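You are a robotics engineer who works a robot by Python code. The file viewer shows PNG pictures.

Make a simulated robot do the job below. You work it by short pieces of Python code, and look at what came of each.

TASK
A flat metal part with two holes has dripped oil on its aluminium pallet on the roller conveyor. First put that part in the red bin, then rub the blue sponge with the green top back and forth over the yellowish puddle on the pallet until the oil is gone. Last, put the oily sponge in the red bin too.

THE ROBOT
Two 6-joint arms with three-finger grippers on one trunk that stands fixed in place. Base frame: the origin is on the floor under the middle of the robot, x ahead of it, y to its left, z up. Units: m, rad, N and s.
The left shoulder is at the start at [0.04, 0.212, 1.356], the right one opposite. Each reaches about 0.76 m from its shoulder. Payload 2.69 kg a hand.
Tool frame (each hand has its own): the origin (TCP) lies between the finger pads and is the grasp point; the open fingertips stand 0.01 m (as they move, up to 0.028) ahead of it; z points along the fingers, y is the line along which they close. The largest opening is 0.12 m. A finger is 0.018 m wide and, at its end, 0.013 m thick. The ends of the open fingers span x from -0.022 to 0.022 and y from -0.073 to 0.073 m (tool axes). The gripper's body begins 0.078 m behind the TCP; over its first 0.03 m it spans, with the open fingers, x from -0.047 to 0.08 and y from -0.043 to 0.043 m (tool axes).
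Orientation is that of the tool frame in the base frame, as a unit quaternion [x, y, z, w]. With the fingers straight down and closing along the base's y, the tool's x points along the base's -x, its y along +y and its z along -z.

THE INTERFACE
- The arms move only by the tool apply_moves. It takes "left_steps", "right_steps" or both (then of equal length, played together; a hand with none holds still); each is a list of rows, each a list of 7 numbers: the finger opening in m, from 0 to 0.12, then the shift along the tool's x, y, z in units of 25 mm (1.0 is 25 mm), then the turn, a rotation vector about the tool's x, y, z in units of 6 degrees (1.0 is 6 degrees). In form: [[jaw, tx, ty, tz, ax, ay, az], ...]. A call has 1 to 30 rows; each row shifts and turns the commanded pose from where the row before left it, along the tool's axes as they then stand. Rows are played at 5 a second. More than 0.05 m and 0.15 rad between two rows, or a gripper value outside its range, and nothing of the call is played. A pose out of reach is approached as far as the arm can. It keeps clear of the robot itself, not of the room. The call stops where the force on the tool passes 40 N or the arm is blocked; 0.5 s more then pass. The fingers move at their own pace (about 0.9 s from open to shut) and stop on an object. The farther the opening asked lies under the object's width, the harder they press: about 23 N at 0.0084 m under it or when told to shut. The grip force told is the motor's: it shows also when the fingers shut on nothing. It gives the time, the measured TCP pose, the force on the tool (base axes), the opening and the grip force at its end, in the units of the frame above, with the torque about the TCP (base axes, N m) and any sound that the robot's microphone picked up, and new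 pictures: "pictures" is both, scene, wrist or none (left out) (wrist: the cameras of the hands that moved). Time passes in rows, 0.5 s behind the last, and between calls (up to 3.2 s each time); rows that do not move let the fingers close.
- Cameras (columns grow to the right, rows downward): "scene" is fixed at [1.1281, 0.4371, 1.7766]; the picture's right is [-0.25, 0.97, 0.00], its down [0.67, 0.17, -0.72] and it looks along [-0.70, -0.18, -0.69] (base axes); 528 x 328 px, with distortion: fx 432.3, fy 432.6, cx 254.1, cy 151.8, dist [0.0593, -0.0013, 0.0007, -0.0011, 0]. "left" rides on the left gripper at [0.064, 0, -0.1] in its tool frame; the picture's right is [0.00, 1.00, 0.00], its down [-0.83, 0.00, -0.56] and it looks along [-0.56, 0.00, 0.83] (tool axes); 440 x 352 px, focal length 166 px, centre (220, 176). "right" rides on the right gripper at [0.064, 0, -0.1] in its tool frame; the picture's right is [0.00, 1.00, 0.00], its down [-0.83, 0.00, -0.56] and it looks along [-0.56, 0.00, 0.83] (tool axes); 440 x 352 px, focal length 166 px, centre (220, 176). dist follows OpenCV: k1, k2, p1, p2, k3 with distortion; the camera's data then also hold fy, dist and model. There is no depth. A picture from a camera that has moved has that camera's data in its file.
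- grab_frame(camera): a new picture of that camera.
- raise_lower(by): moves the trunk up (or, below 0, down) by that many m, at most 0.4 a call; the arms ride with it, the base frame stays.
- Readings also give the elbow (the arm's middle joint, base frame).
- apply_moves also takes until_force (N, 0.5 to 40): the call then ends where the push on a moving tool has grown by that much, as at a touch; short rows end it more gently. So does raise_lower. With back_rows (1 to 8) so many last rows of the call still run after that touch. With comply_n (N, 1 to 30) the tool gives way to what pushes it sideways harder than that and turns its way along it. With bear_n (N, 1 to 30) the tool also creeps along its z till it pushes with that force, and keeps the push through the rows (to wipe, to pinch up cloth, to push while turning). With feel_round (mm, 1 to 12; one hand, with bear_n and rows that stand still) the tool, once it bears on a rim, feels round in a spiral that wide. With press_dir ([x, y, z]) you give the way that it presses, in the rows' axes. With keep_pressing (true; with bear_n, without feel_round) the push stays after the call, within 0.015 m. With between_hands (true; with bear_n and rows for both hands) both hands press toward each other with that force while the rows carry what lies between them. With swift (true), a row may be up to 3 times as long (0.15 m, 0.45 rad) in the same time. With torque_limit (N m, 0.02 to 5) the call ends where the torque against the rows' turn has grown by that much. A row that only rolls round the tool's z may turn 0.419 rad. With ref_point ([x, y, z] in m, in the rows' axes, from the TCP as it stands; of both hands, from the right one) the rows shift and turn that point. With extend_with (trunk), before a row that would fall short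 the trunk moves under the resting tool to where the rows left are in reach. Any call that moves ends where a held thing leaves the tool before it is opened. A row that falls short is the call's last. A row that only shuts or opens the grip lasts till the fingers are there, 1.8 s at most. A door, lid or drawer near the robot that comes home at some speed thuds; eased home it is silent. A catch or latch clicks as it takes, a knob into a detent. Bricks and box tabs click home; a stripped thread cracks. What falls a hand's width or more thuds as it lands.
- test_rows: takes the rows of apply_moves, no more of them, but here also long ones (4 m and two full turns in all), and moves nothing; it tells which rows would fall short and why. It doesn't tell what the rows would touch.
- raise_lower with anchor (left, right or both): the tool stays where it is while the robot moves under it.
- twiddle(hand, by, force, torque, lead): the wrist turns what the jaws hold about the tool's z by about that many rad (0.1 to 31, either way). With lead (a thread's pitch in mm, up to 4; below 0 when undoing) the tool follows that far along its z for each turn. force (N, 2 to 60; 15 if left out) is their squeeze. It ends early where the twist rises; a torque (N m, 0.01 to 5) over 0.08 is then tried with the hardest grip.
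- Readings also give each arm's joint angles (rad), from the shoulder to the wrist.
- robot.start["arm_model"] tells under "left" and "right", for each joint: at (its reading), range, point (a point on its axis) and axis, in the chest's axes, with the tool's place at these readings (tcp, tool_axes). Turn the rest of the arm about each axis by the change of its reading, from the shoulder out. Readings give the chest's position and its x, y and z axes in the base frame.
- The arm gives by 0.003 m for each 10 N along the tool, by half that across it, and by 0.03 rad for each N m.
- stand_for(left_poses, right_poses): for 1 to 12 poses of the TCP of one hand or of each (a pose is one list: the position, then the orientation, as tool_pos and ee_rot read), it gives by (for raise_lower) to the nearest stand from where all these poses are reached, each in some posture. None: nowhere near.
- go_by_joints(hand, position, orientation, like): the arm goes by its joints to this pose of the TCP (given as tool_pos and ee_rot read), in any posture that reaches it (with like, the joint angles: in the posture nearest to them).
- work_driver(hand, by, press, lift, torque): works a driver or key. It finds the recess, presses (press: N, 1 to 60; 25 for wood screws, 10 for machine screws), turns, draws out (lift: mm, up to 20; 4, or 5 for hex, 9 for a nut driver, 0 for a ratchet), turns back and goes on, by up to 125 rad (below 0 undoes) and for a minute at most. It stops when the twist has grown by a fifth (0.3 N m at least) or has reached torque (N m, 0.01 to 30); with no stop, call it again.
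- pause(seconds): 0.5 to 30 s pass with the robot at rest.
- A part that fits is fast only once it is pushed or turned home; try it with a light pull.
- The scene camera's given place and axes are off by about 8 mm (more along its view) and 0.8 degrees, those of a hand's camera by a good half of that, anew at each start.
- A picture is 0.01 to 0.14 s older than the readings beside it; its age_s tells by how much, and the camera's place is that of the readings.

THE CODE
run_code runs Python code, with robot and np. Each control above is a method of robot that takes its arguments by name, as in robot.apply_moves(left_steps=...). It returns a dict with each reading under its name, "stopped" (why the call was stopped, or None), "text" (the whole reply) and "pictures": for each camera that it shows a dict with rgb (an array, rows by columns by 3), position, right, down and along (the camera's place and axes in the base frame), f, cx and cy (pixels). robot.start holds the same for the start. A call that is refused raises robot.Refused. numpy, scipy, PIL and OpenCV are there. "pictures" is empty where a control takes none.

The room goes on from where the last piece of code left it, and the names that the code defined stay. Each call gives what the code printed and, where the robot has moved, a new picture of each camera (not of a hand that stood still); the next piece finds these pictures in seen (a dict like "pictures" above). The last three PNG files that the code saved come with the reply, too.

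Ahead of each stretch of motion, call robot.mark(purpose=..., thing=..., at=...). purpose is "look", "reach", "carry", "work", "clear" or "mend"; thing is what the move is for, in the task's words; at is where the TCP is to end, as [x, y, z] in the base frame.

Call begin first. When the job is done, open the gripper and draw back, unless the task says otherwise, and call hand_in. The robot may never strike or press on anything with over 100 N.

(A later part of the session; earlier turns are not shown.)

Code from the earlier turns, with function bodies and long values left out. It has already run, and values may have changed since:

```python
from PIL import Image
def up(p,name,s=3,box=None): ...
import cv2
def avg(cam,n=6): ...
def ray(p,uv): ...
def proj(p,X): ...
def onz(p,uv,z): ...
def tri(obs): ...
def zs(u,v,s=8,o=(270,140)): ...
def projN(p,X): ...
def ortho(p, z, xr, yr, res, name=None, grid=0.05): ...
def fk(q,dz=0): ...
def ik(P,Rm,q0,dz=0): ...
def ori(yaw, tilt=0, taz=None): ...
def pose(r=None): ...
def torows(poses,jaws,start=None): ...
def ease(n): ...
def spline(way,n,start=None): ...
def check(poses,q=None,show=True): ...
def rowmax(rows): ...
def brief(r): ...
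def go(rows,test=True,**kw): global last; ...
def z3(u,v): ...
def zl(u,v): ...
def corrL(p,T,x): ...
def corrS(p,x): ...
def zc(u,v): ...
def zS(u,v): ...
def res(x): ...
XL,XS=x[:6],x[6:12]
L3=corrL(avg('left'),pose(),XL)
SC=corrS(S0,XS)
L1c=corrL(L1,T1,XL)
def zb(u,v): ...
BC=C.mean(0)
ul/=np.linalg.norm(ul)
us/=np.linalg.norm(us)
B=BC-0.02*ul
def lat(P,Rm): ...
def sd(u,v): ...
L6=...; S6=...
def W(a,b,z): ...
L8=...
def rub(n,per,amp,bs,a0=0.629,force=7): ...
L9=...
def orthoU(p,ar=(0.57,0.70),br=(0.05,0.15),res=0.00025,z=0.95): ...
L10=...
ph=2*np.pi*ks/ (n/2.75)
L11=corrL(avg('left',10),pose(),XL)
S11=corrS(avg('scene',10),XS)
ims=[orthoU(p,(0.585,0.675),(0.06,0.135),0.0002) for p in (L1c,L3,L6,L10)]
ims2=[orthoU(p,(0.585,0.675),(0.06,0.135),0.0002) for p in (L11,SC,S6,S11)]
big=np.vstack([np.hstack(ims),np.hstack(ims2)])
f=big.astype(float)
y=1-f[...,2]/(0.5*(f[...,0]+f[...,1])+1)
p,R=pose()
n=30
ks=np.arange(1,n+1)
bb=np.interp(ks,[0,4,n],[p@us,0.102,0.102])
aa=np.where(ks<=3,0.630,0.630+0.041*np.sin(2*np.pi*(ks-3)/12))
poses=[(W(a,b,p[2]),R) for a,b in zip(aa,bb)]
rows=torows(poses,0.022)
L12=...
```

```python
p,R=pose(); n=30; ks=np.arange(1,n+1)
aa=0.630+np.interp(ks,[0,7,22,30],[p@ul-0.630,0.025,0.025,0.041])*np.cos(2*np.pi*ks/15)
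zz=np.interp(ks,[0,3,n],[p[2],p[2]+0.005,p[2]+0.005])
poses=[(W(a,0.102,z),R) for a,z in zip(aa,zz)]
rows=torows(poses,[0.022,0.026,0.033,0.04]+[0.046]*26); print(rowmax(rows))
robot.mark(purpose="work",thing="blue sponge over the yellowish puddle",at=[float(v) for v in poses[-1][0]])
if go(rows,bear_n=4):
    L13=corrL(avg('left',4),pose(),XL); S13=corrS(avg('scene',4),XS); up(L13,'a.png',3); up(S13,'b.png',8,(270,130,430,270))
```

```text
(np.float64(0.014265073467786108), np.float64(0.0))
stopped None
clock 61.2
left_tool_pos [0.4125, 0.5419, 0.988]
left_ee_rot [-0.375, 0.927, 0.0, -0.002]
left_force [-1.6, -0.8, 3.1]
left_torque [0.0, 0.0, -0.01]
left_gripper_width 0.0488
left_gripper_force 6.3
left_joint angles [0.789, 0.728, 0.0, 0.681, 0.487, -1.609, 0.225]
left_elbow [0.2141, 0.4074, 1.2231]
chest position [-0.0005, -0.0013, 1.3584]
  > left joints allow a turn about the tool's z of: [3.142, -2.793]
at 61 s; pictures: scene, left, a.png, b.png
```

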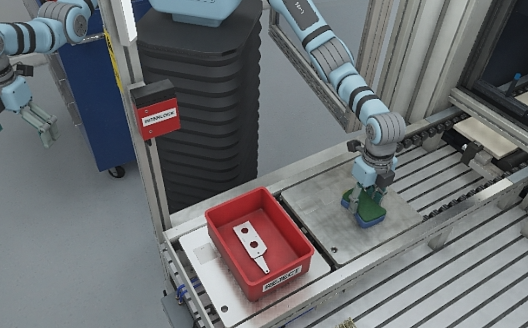

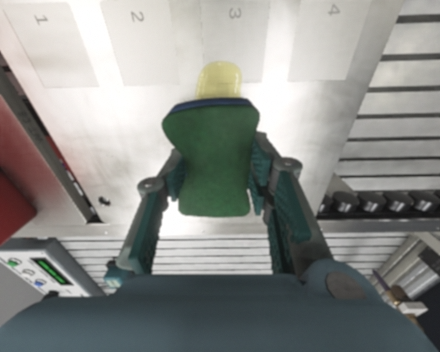

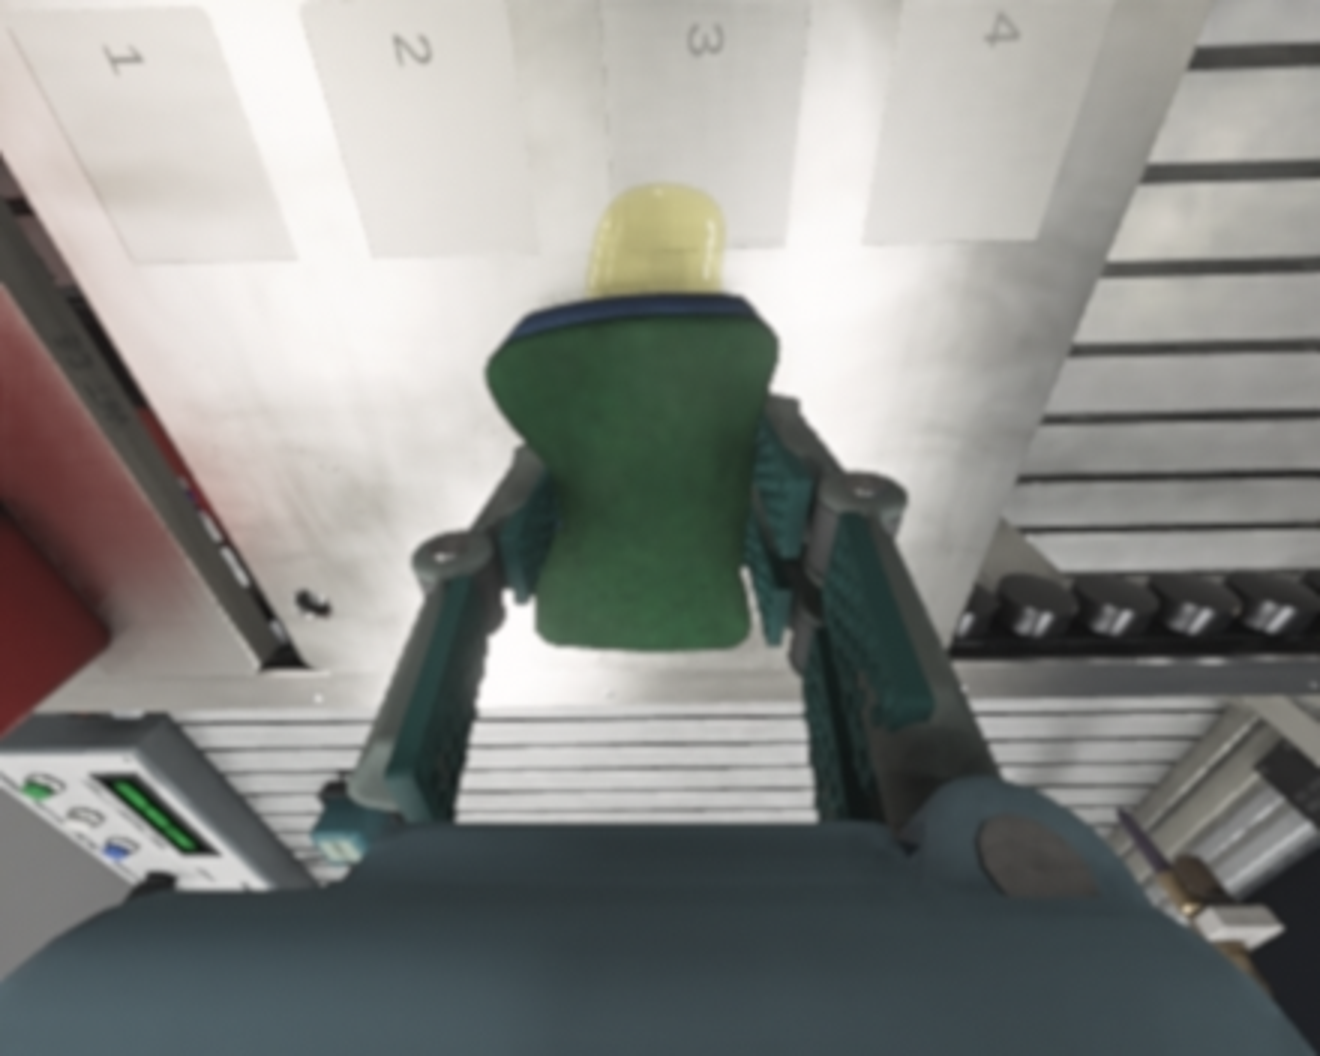

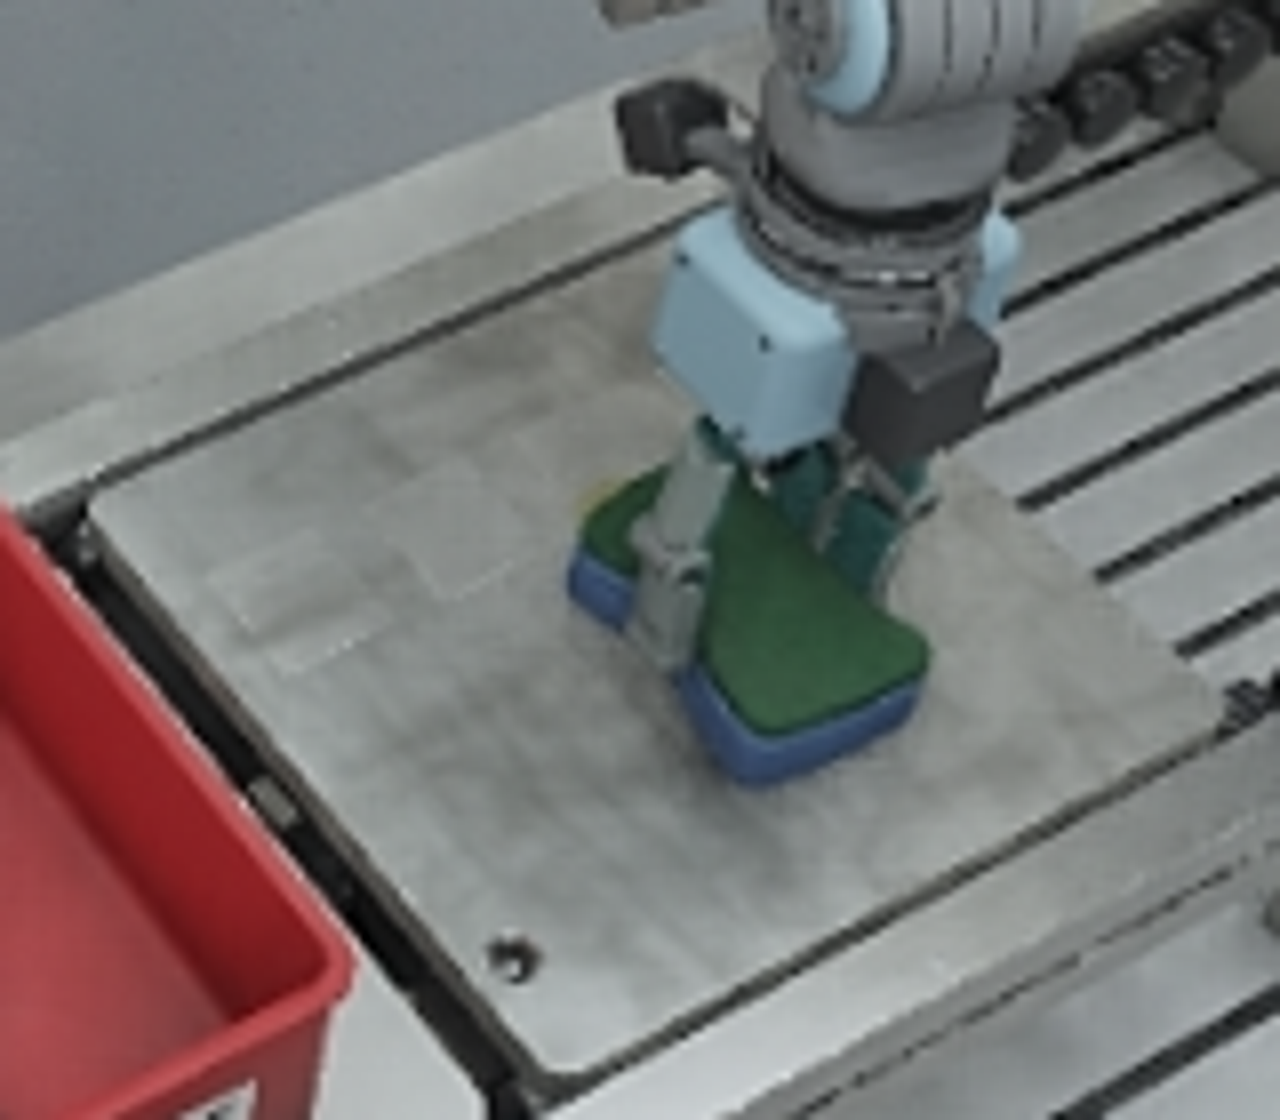

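```python
p,R=pose()
way=[(p+[0,-0.001,0.03],ori(44.3,1,44.3)),(W(0.668,0.07,1.068),ori(44.3,7,44.3)),(W(0.662,0.02,1.092),ori(44.3,12,44.3))]
poses=spline(way,8); check(poses); rows=torows(poses,[0.042]*8); print(rowmax(rows))
robot.mark(purpose="carry",thing="oily sponge",at=[float(v) for v in way[-1][0]])
if go(rows):
    L14=corrL(avg('left',8),pose(),XL); S14=corrS(avg('scene',8),XS); up(L14,'a.png',3); up(S14,'b.png',8,(270,130,430,270))
    big=np.hstack([orthoU(p,(0.53,0.77),(0.0,0.2),0.0004) for p in (L1c,L14,S14)])
    f=big.astype(float); y=1-f[...,2]/(0.5*(f[...,0]+f[...,1])+1)
    Image.fromarray(np.vstack([big,cv2.applyColorMap(np.clip(y*900,0,255).astype(np.uint8),cv2.COLORMAP_TURBO)[...,::-1]])).save('c.png')
```

```text
[0.412 0.542 0.998] [ 0.77  0.74  0.75  0.51 -1.66  0.25] err 0.0000 elbow [0.21  0.411 1.222] door 0.182
[0.412 0.541 1.015] [ 0.75  0.76  0.85  0.53 -1.71  0.29] err 0.0000 elbow [0.204 0.415 1.221] door 0.174
[0.415 0.537 1.035] [ 0.72  0.78  0.97  0.56 -1.78  0.35] err 0.0000 elbow [0.198 0.42  1.22 ] door 0.167
[0.424 0.525 1.057] [ 0.7   0.78  1.12  0.57 -1.83  0.43] err 0.0000 elbow [0.195 0.419 1.217] door 0.164
[0.434 0.511 1.072] [ 0.7   0.76  1.22  0.55 -1.87  0.48] err 0.0000 elbow [0.198 0.415 1.213] door 0.168
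[0.445 0.496 1.083] [ 0.71  0.72  1.28  0.51 -1.91  0.52] err 0.0000 elbow [0.204 0.407 1.21 ] door 0.177
[0.455 0.483 1.089] [ 0.73  0.68  1.31  0.46 -1.92  0.54] err 0.0000 elbow [0.212 0.398 1.207] door 0.187
[0.461 0.475 1.092] [ 0.74  0.65  1.33  0.43 -1.93  0.55] err 0.0000 elbow [0.217 0.392 1.205] door 0.194
(np.float64(0.026176037348957168), np.float64(0.04801699846885201))
stopped None
clock 63.1
left_tool_pos [0.4625, 0.4726, 1.0911]
left_ee_rot [-0.374, 0.921, 0.041, 0.099]
left_force [-0.6, -0.8, 0.0]
left_torque [0.02, 0.02, 0.0]
left_gripper_width 0.0448
left_gripper_force 6.0
left_joint angles [0.735, 0.651, 0.0, 1.33, 0.419, -1.927, 0.546]
left_elbow [0.2167, 0.3909, 1.206]
chest position [0.0003, 0.0007, 1.3567]
  > left joints allow a turn about the tool's z of: [3.491, -2.443]
at 63 s; pictures: scene, left, a.png, b.png, c.png
```

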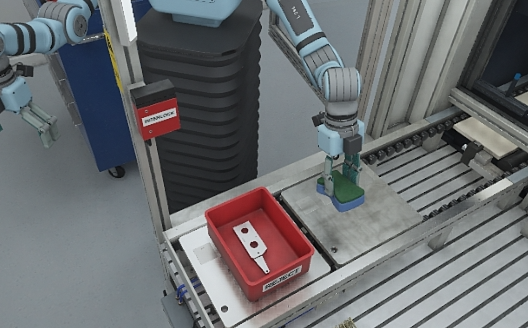

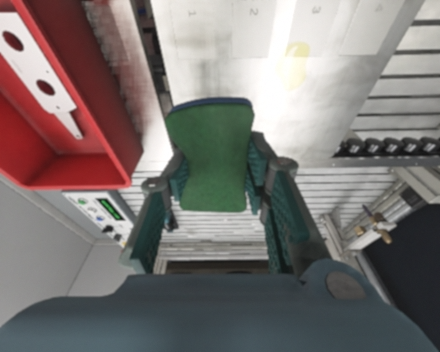

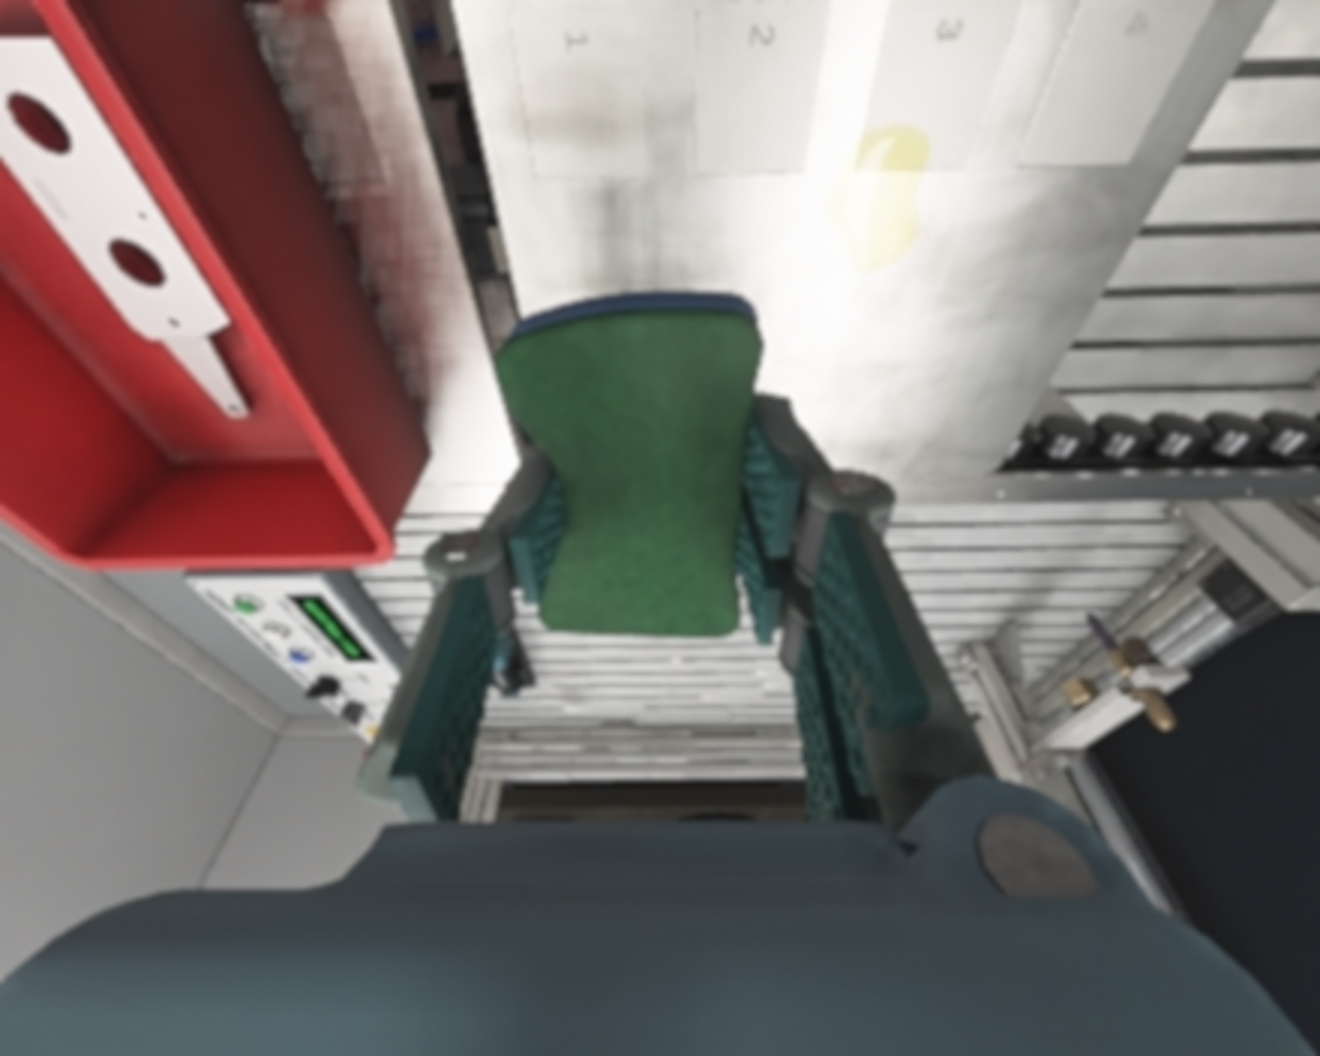

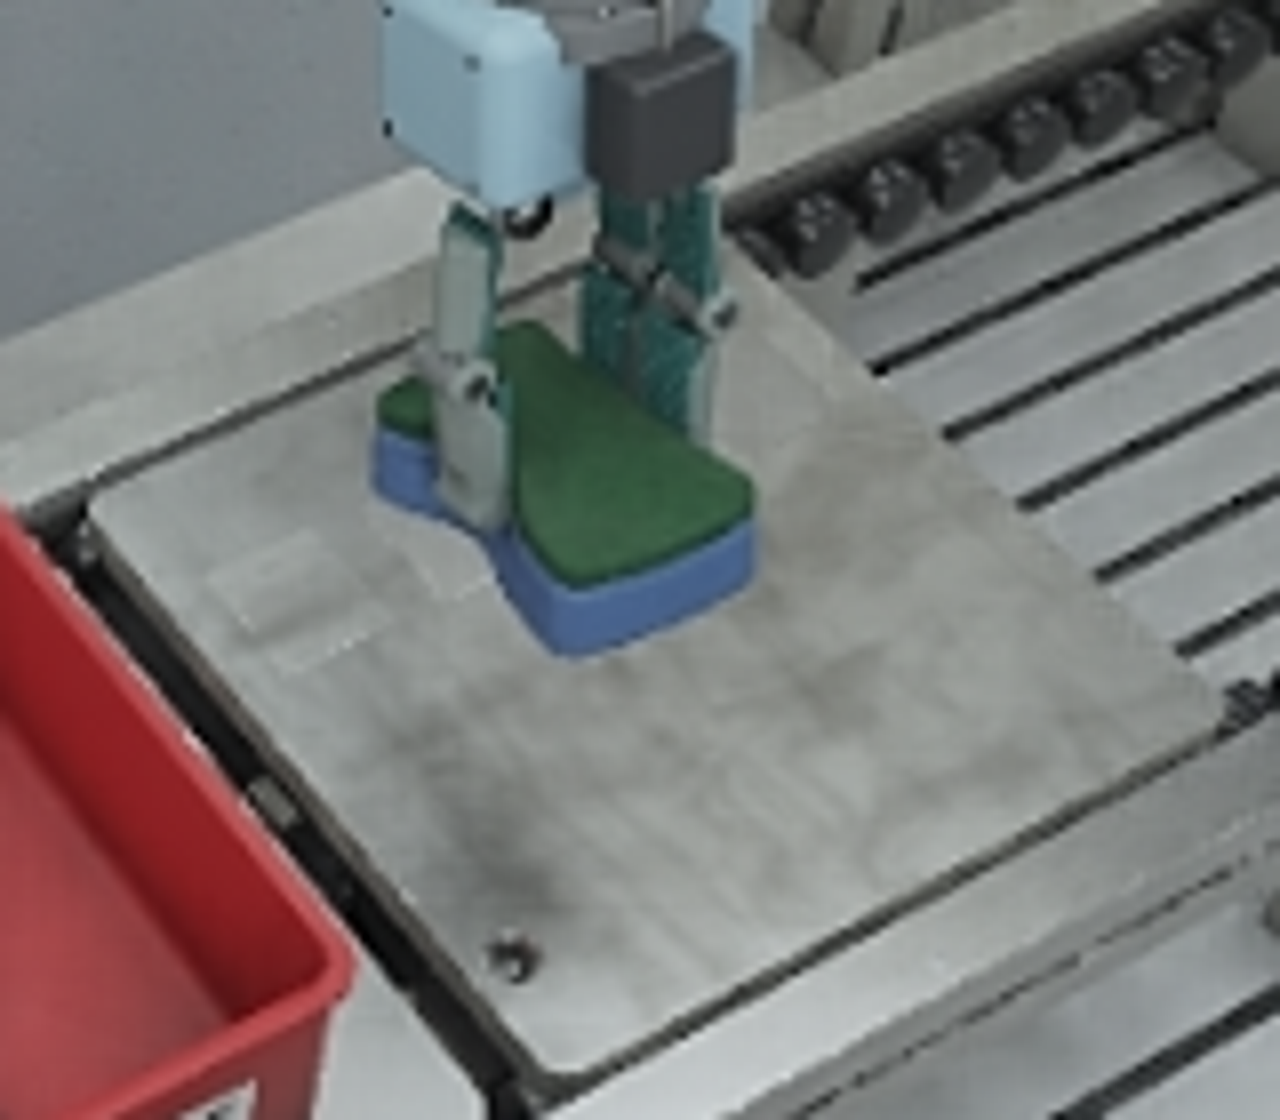

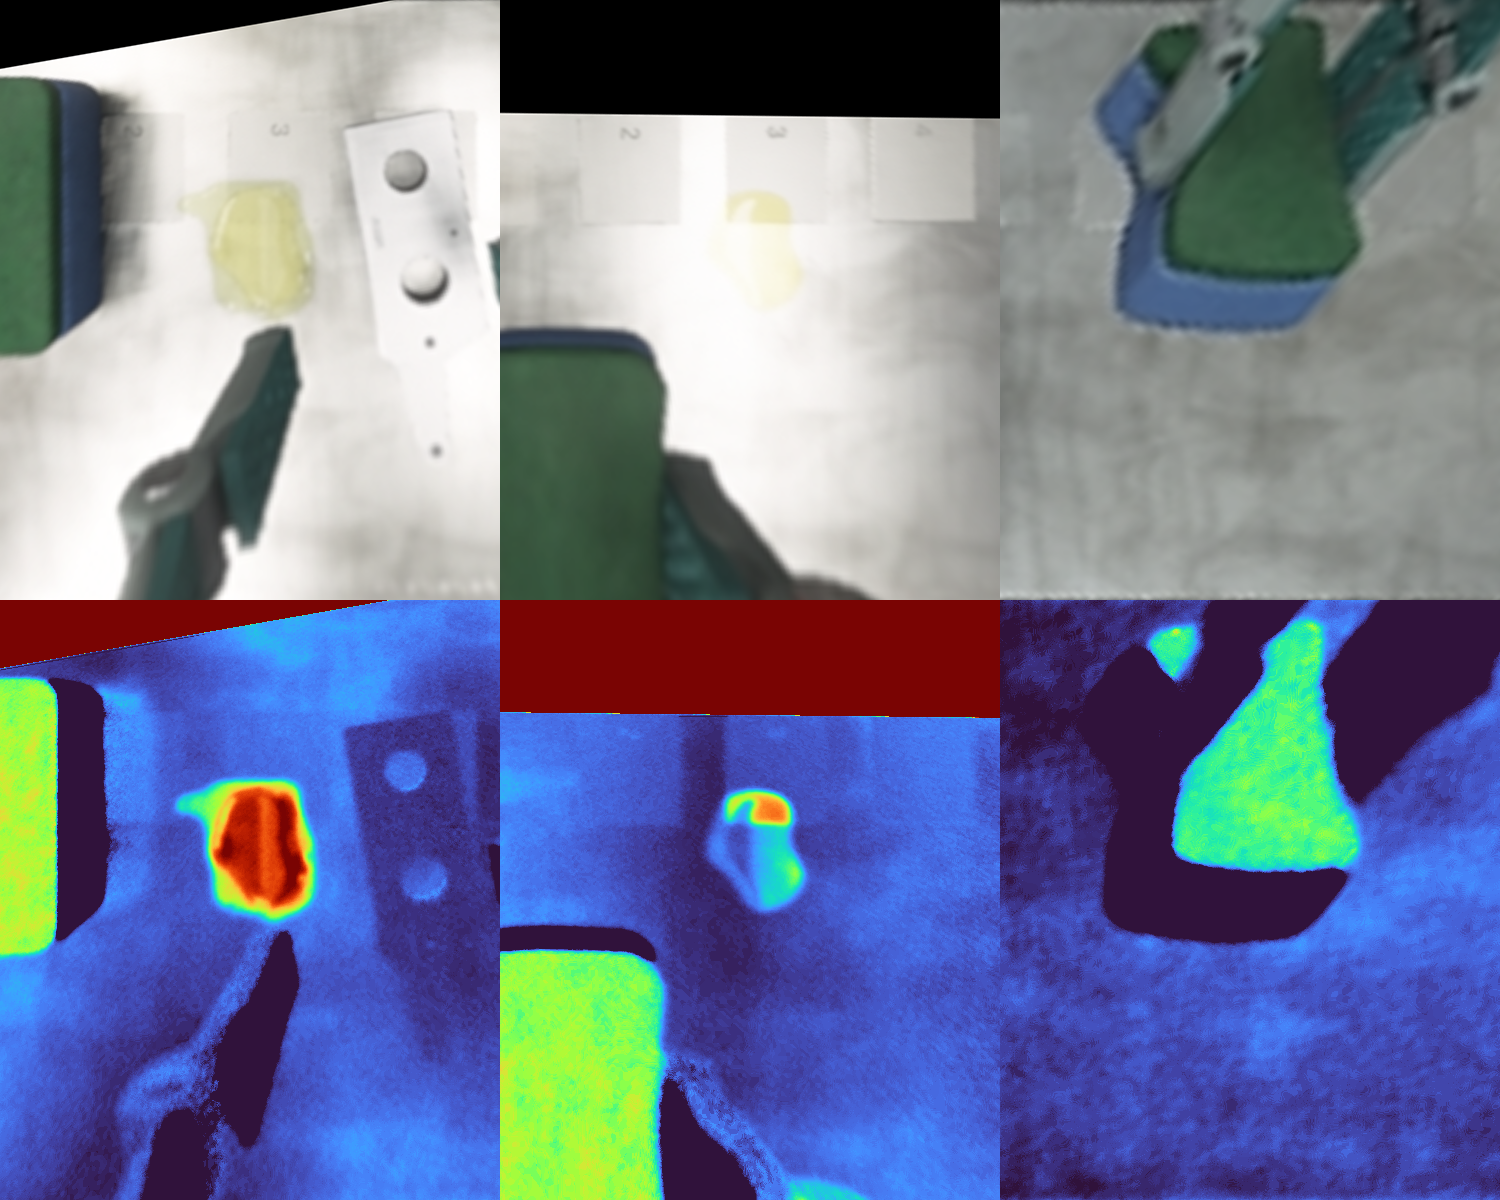

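```python
outs=[]
for n,Lx in [('r1',L8),('r2',L9),('r3',L10),('r5',L12),('r6',L13),('r4',L11),('lift',L14)]:
    im=orthoU(Lx,(0.585,0.675),(0.06,0.135),0.0002); f=im.astype(float)
    y=1-f[...,2]/(0.5*(f[...,0]+f[...,1])+1)
    col=y[:,195:235].mean(1); top=np.argmax(col>0.15)
    row=y[top+35:top+45].mean(0); ii=np.where(row[100:330]>0.15)[0]
    a=f[top+20:top+45,200:240].reshape(-1,3).mean(0); b=f[top-45:top-20,200:240].reshape(-1,3).mean(0)
    print(n,'near edge',round(0.585+top*0.0002,4),'width mm',round((ii[-1]-ii[0])*0.2,1),'spot/label',(a/b).round(3),'B/R',round((a/b)[2]/(a/b)[0],3))
    outs.append(im[40:260,80:330])
Image.fromarray(np.hstack(outs)).save('a.png')
```

```text
r1 near edge 0.607 width mm 29.0 spot/label [0.81  0.791 0.574] B/R 0.708
r2 near edge 0.6064 width mm 28.8 spot/label [0.907 0.884 0.647] B/R 0.713
r3 near edge 0.6066 width mm 28.6 spot/label [0.923 0.9   0.658] B/R 0.713
r5 near edge 0.606 width mm 29.0 spot/label [0.914 0.892 0.653] B/R 0.715
r6 near edge 0.6066 width mm 28.8 spot/label [0.946 0.924 0.678] B/R 0.717
r4 near edge 0.6052 width mm 25.6 spot/label [0.983 0.971 0.752] B/R 0.766
lift near edge 0.6076 width mm 14.2 spot/label [0.994 0.985 0.823] B/R 0.828
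at 63 s; pictures: a.png
```

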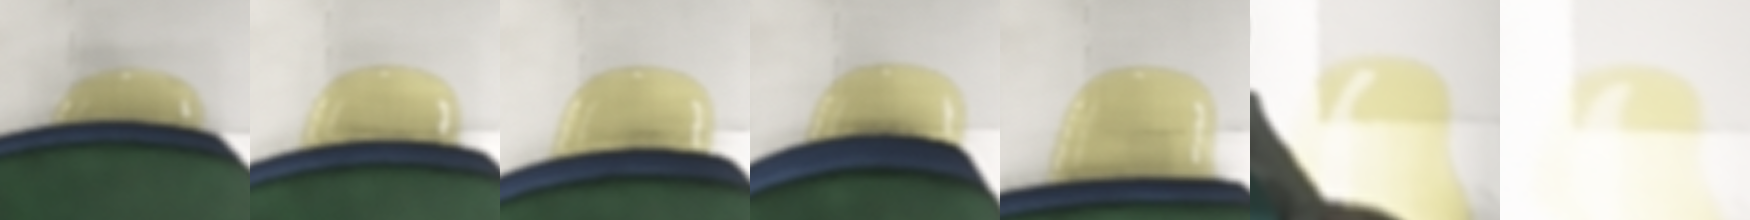

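```python
p,R=pose()
way=[((0.51,0.412,1.098),ori(44.3,14,44.3)),((0.558,0.335,1.096),ori(44.3,14.5,44.3)),((B[0]-0.002,B[1]+0.002,1.06),ori(44.3,14,44.3)),((B[0],B[1],1.022),ori(44.3,13,44.3))]
poses=spline(way,12); check(poses); rows=torows(poses,0.042); print(rowmax(rows))
for P,Rm in poses:
    print([np.round([(P+Rm@c-BC)@ul,(P+Rm@c-BC)@us,(P+Rm@c)[2]],3).tolist() for c in (np.array([0.047,0.031,0.041]),np.array([0.047,-0.035,0.041]))])
robot.mark(purpose="carry",thing="oily sponge",at=[float(B[0]),float(B[1]),1.01])
if go(rows):
    L15=corrL(avg('left',4),pose(),XL); S15=corrS(avg('scene',8),XS); up(L15,'a.png',3); up(S15,'b.png',5,(170,110,430,320))
```

```text
[0.469 0.465 1.093] [ 0.76  0.62  1.33  0.38 -1.94  0.55] err 0.0000 elbow [0.224 0.383 1.202] door 0.205
[0.479 0.453 1.095] [ 0.78  0.57  1.32  0.33 -1.95  0.55] err 0.0000 elbow [0.233 0.372 1.202] door 0.218
[0.492 0.437 1.097] [ 0.82  0.51  1.3   0.27 -1.95  0.55] err 0.0000 elbow [0.245 0.357 1.202] door 0.235
[0.506 0.417 1.098] [ 0.85  0.44  1.27  0.19 -1.94  0.55] err 0.0000 elbow [0.258 0.339 1.203] door 0.255
[0.522 0.394 1.098] [ 0.89  0.37  1.23  0.11 -1.93  0.56] err 0.0000 elbow [0.27  0.318 1.207] door 0.276
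[0.538 0.368 1.097] [ 0.93  0.29  1.17  0.04 -1.9   0.58] err 0.0000 elbow [0.282 0.296 1.212] door 0.299
[0.552 0.344 1.097] [ 0.97  0.22  1.09 -0.02 -1.87  0.6 ] err 0.0000 elbow [0.292 0.276 1.219] door 0.318
[0.565 0.325 1.09 ] [ 1.01  0.16  1.   -0.06 -1.81  0.62] err 0.0000 elbow [0.299 0.261 1.226] door 0.333
[0.574 0.311 1.068] [ 1.02  0.13  0.88 -0.09 -1.71  0.65] err 0.0000 elbow [0.302 0.251 1.229] door 0.342
[0.577 0.308 1.049] [ 1.02  0.12  0.81 -0.09 -1.64  0.66] err 0.0000 elbow [0.302 0.249 1.228] door 0.343
[0.578 0.308 1.033] [ 1.02  0.12  0.74 -0.08 -1.58  0.67] err 0.0000 elbow [0.302 0.249 1.229] door 0.344
[0.578 0.307 1.022] [ 1.03  0.12  0.69 -0.08 -1.54  0.67] err 0.0000 elbow [0.303 0.248 1.23 ] door 0.344
(np.float64(0.030711971297554957), np.float64(0.00856245701073112))
[[-0.025, 0.22, 1.042], [-0.025, 0.154, 1.042]]
[[-0.026, 0.204, 1.044], [-0.026, 0.138, 1.044]]
[[-0.027, 0.184, 1.046], [-0.027, 0.118, 1.046]]
[[-0.03, 0.159, 1.047], [-0.03, 0.093, 1.047]]
[[-0.035, 0.132, 1.047], [-0.035, 0.066, 1.047]]
[[-0.042, 0.102, 1.046], [-0.042, 0.036, 1.046]]
[[-0.048, 0.075, 1.045], [-0.048, 0.009, 1.045]]
[[-0.052, 0.052, 1.039], [-0.052, -0.014, 1.039]]
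[[-0.055, 0.036, 1.016], [-0.055, -0.03, 1.016]]
[[-0.056, 0.032, 0.998], [-0.056, -0.034, 0.998]]
[[-0.056, 0.031, 0.982], [-0.056, -0.035, 0.982]]
[[-0.057, 0.031, 0.971], [-0.057, -0.035, 0.971]]
stopped None
clock 65.9
left_tool_pos [0.5766, 0.3101, 1.0215]
left_ee_rot [-0.378, 0.919, 0.041, 0.106]
left_force [0.5, -0.1, -0.1]
left_torque [0.02, 0.0, -0.01]
left_gripper_width 0.0448
left_gripper_force 6.6
left_joint angles [1.016, 0.129, 0.0, 0.702, -0.072, -1.538, 0.674]
left_elbow [0.3008, 0.2479, 1.2291]
chest position [0.0003, 0.0009, 1.3568]
  > left joints allow a turn about the tool's z of: [3.665, -2.269]
at 66 s; pictures: scene, left, a.png, b.png
```

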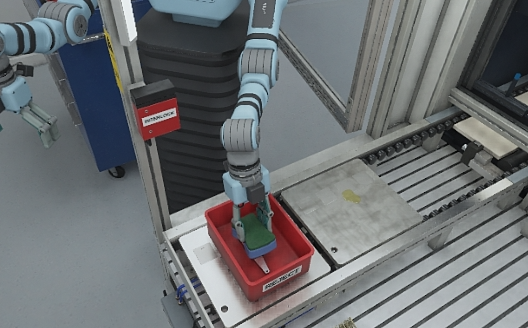

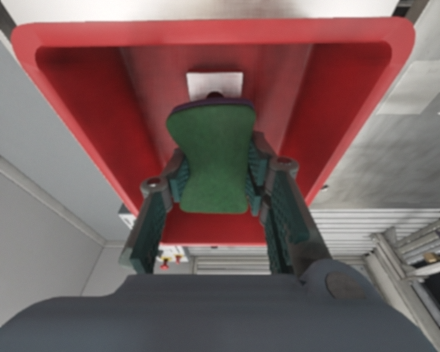

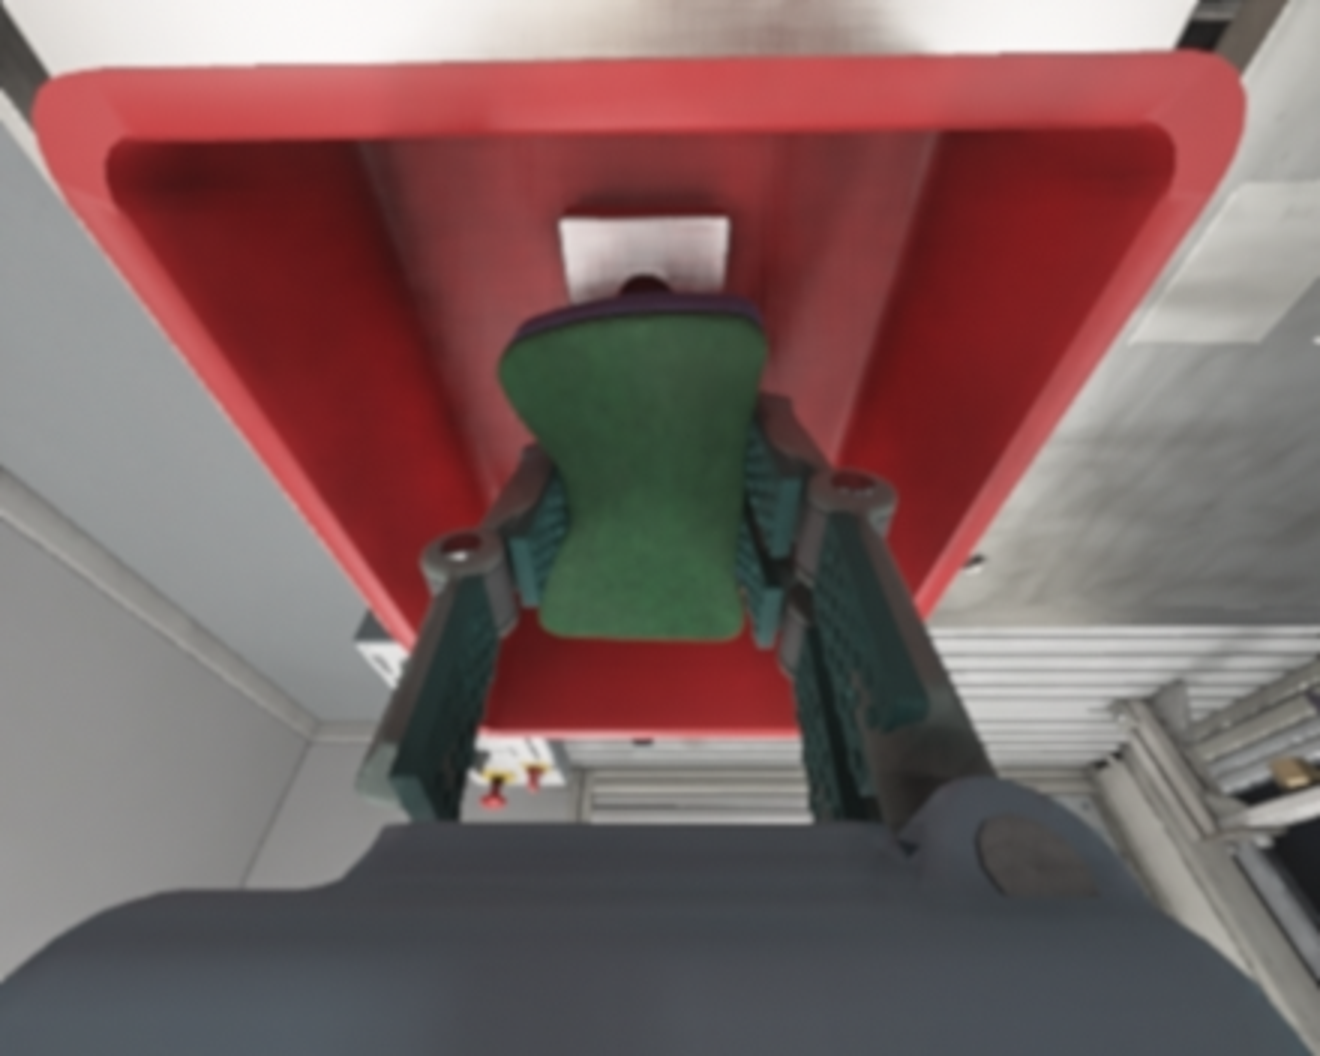

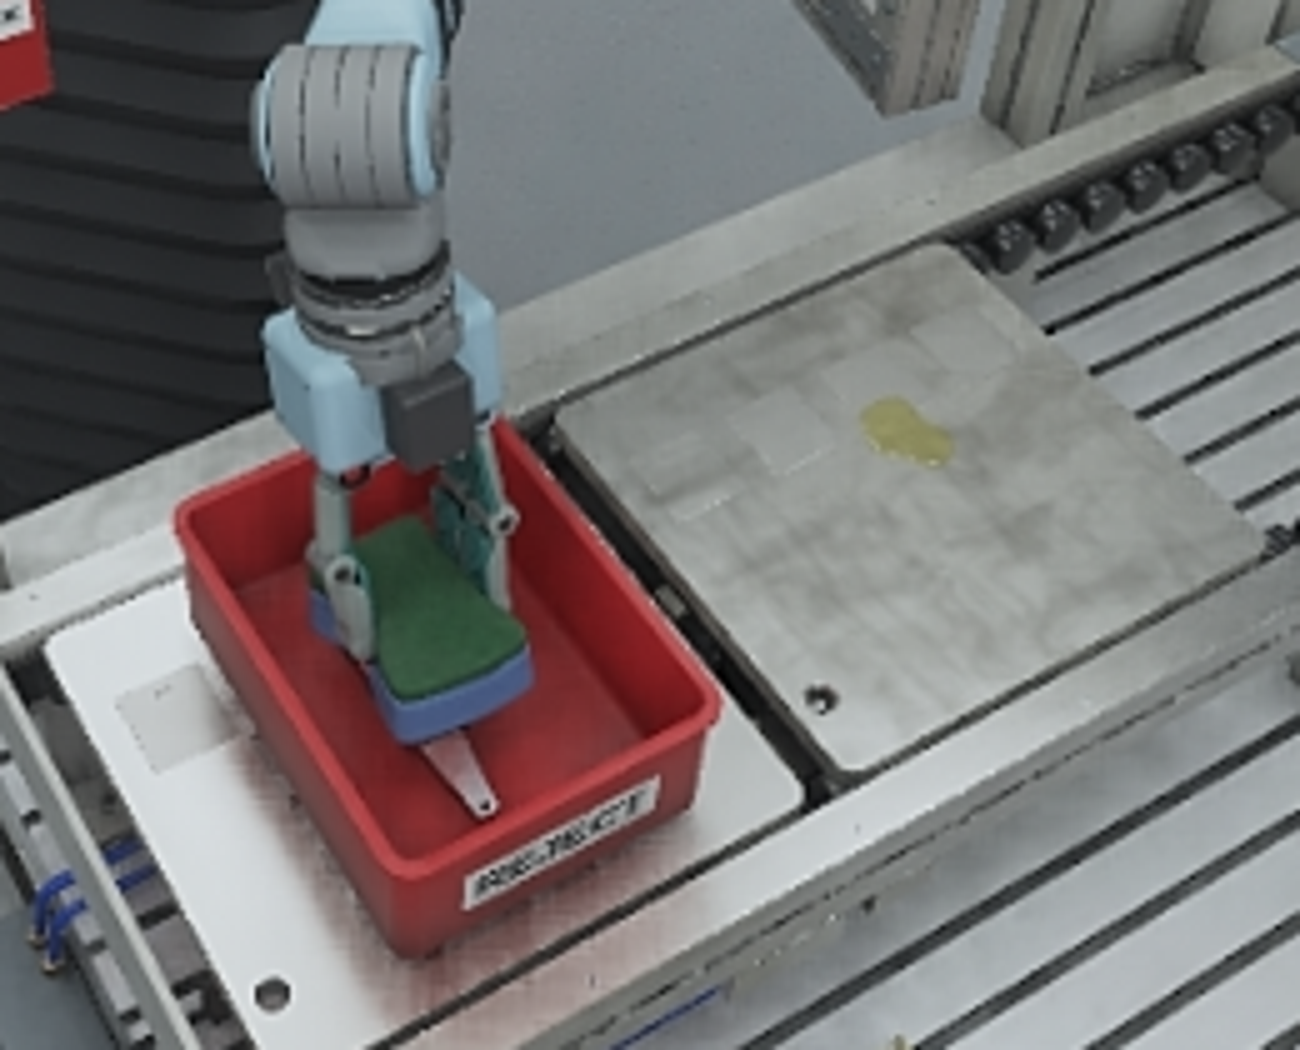

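```python
p,R=pose()
poses=[(p+[0,0,-0.004*k],ori(44.3,13-0.4*k,44.3)) for k in range(1,5)]
go(torows(poses,0.042),until_force=2)
p,R=pose()
robot.mark(purpose="clear",thing="oily sponge",at=[0.56,0.325,1.115])
way=[(p+[0,0,0.05],ori(44.3,12.5,44.3)),((0.565,0.322,1.118),ori(44.3,16,44.3))]
poses=spline(way,7); check(poses)
rows=[[0.076,0,0,0,0,0,0]]+torows(poses,[0.076]*4+[0.08,0.09,0.10])
if go(rows):
    L16=corrL(avg('left',4),pose(),XL); S16=corrS(avg('scene',8),XS); up(L16,'a.png',3); up(S16,'b.png',5,(170,110,430,320))
```

```text
stopped stopped in row 4 (left hand): the force on the tool changed by as much as was asked; the commanded pose now lies on the row's line, as far along as the tool got
clock 67.5
left_tool_pos [0.5761, 0.3116, 1.009]
left_ee_rot [-0.374, 0.922, 0.039, 0.093]
left_force [0.7, 0.9, 2.6]
left_torque [0.02, 0.02, -0.02]
left_gripper_width 0.0448
left_gripper_force 6.8
left_joint angles [1.051, 0.133, 0.0, 0.574, -0.061, -1.47, 0.663]
left_elbow [0.3068, 0.2494, 1.239]
chest position [0.0001, 0.0009, 1.3567]
  > left joints allow a turn about the tool's z of: [3.665, -2.269]
  > stopped in row 4 (left hand): the force on the tool changed by as much as was asked; the commanded pose now lies on the row's line, as far along as the tool got
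[0.576 0.312 1.018] [ 1.05  0.13  0.62 -0.06 -1.52  0.66] err 0.0000 elbow [0.306 0.252 1.236] door 0.344
[0.576 0.312 1.034] [ 1.05  0.13  0.69 -0.06 -1.58  0.66] err 0.0000 elbow [0.305 0.253 1.236] door 0.343
[0.576 0.312 1.054] [ 1.05  0.14  0.77 -0.06 -1.65  0.65] err 0.0000 elbow [0.305 0.253 1.236] door 0.343
[0.575 0.313 1.075] [ 1.05  0.14  0.85 -0.07 -1.73  0.64] err 0.0000 elbow [0.306 0.253 1.237] door 0.343
[0.571 0.316 1.094] [ 1.04  0.14  0.95 -0.08 -1.8   0.63] err 0.0000 elbow [0.305 0.255 1.235] door 0.341
[0.568 0.32  1.109] [ 1.04  0.15  1.02 -0.09 -1.85  0.62] err 0.0000 elbow [0.303 0.257 1.233] door 0.339
[0.565 0.322 1.118] [ 1.03  0.15  1.07 -0.09 -1.88  0.61] err 0.0000 elbow [0.303 0.258 1.232] door 0.338
stopped None
clock 69.8
left_tool_pos [0.5657, 0.3206, 1.1175]
left_ee_rot [-0.375, 0.917, 0.052, 0.129]
left_force [-0.4, 0.4, 0.0]
left_torque [-0.03, 0.02, -0.01]
left_gripper_width 0.0996
left_gripper_force 0.0
left_joint angles [1.028, 0.154, 0.0, 1.07, -0.093, -1.878, 0.614]
left_elbow [0.3019, 0.2565, 1.2323]
chest position [0.0001, 0.0009, 1.3567]
  > left joints allow a turn about the tool's z of: [3.491, -2.269]
at 70 s; pictures: scene, left, a.png, b.png
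```

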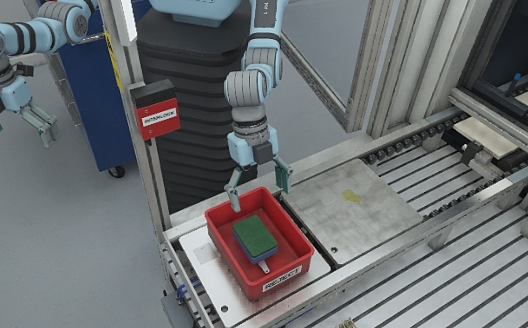

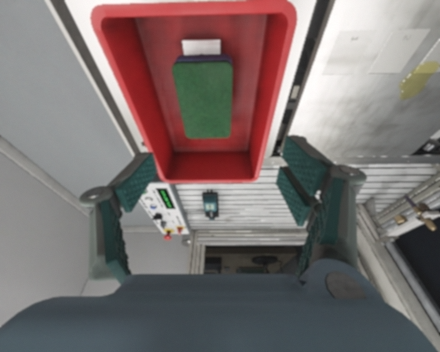

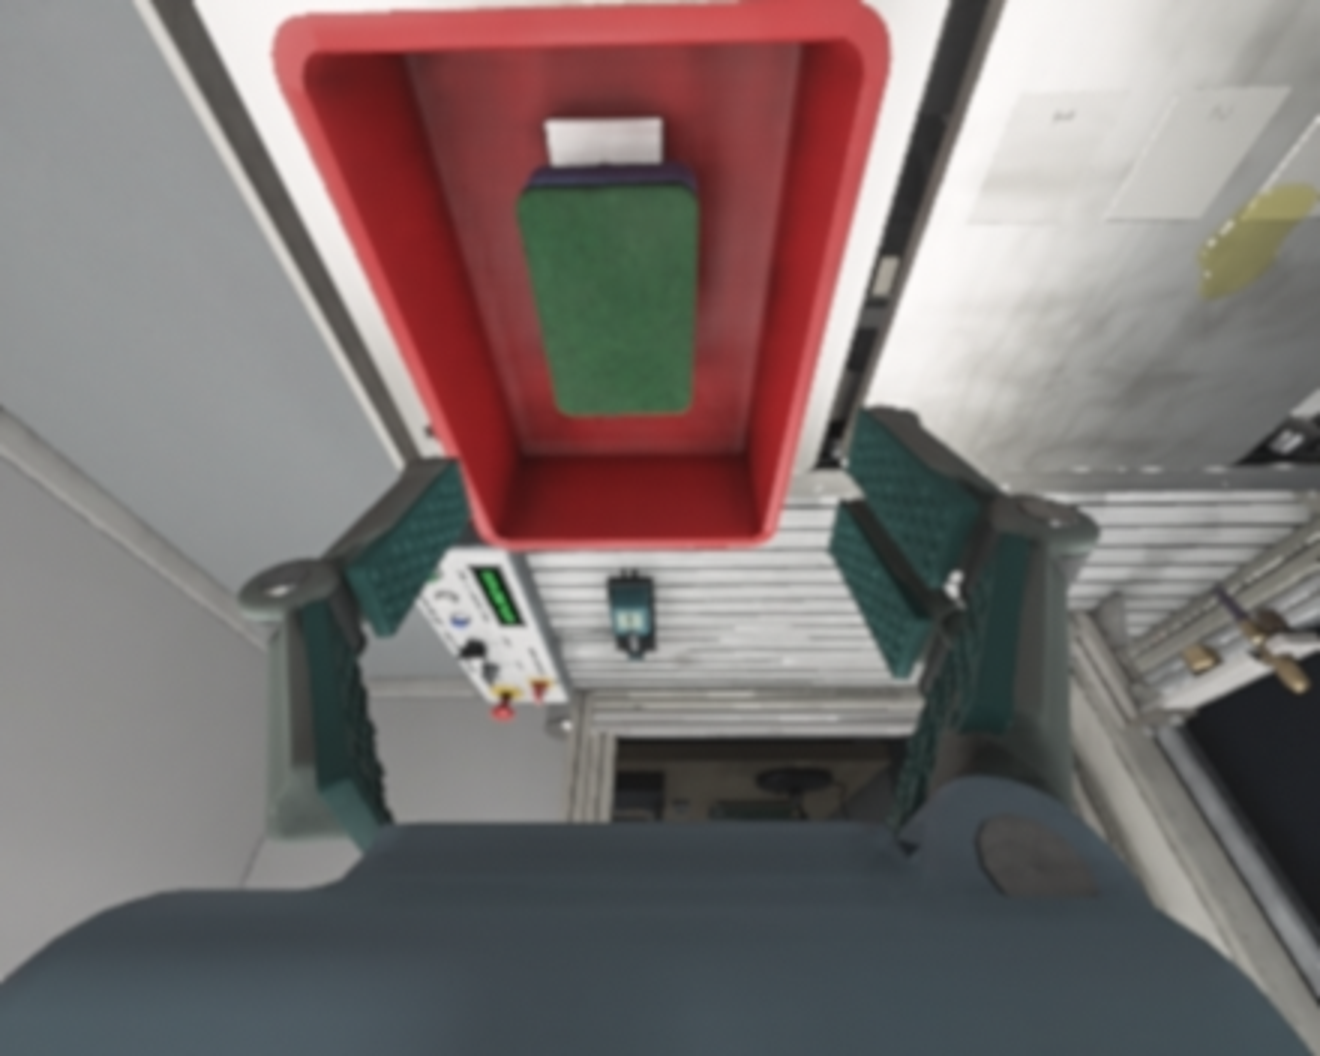

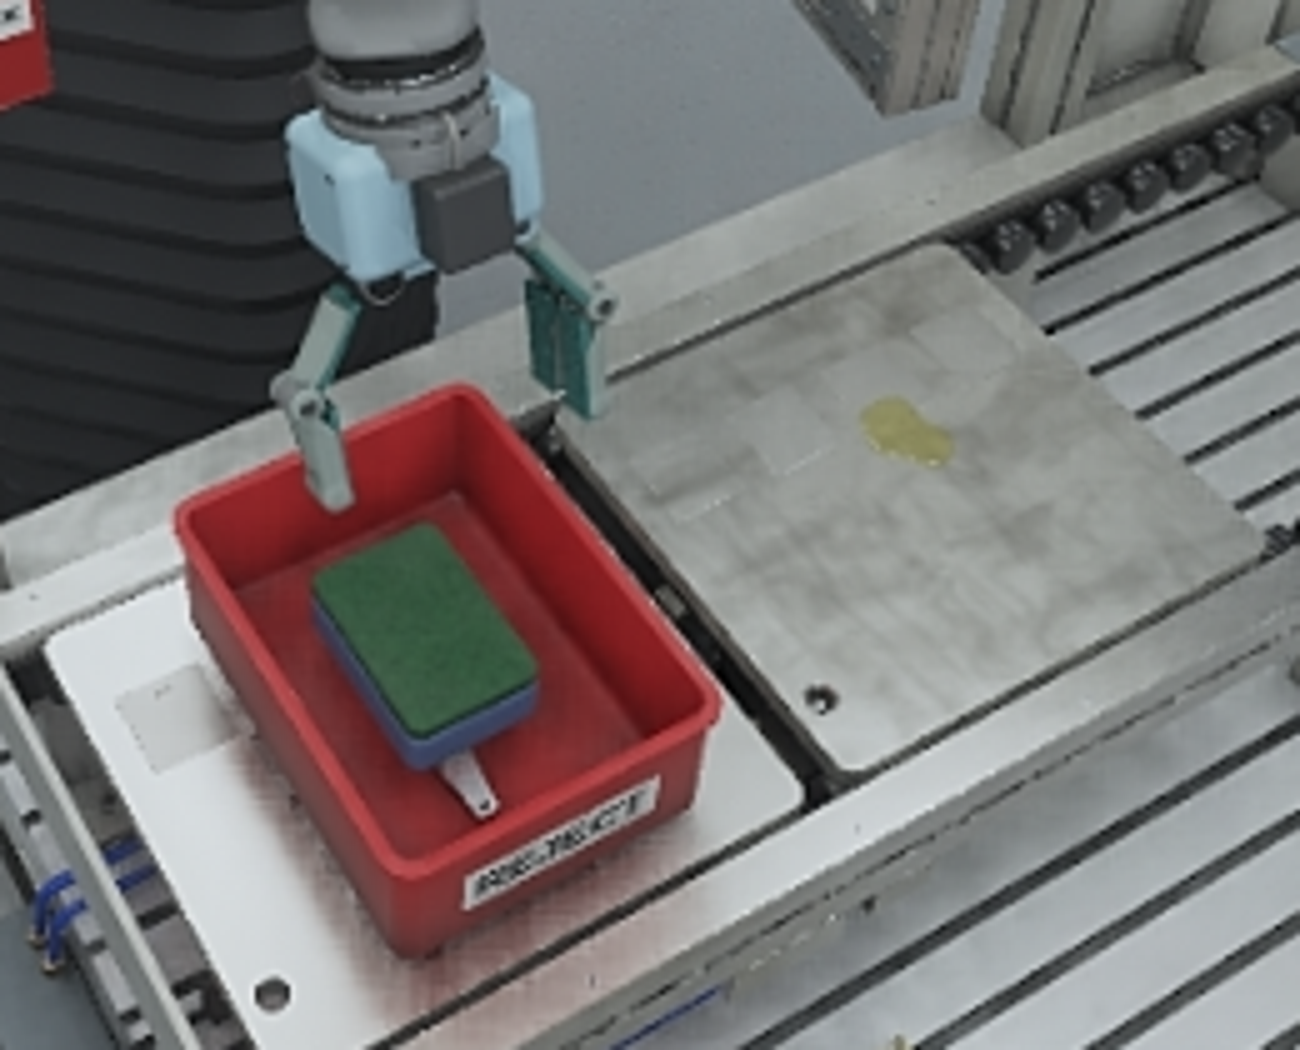

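Request:
hand_in()

```text
Handed in.
```

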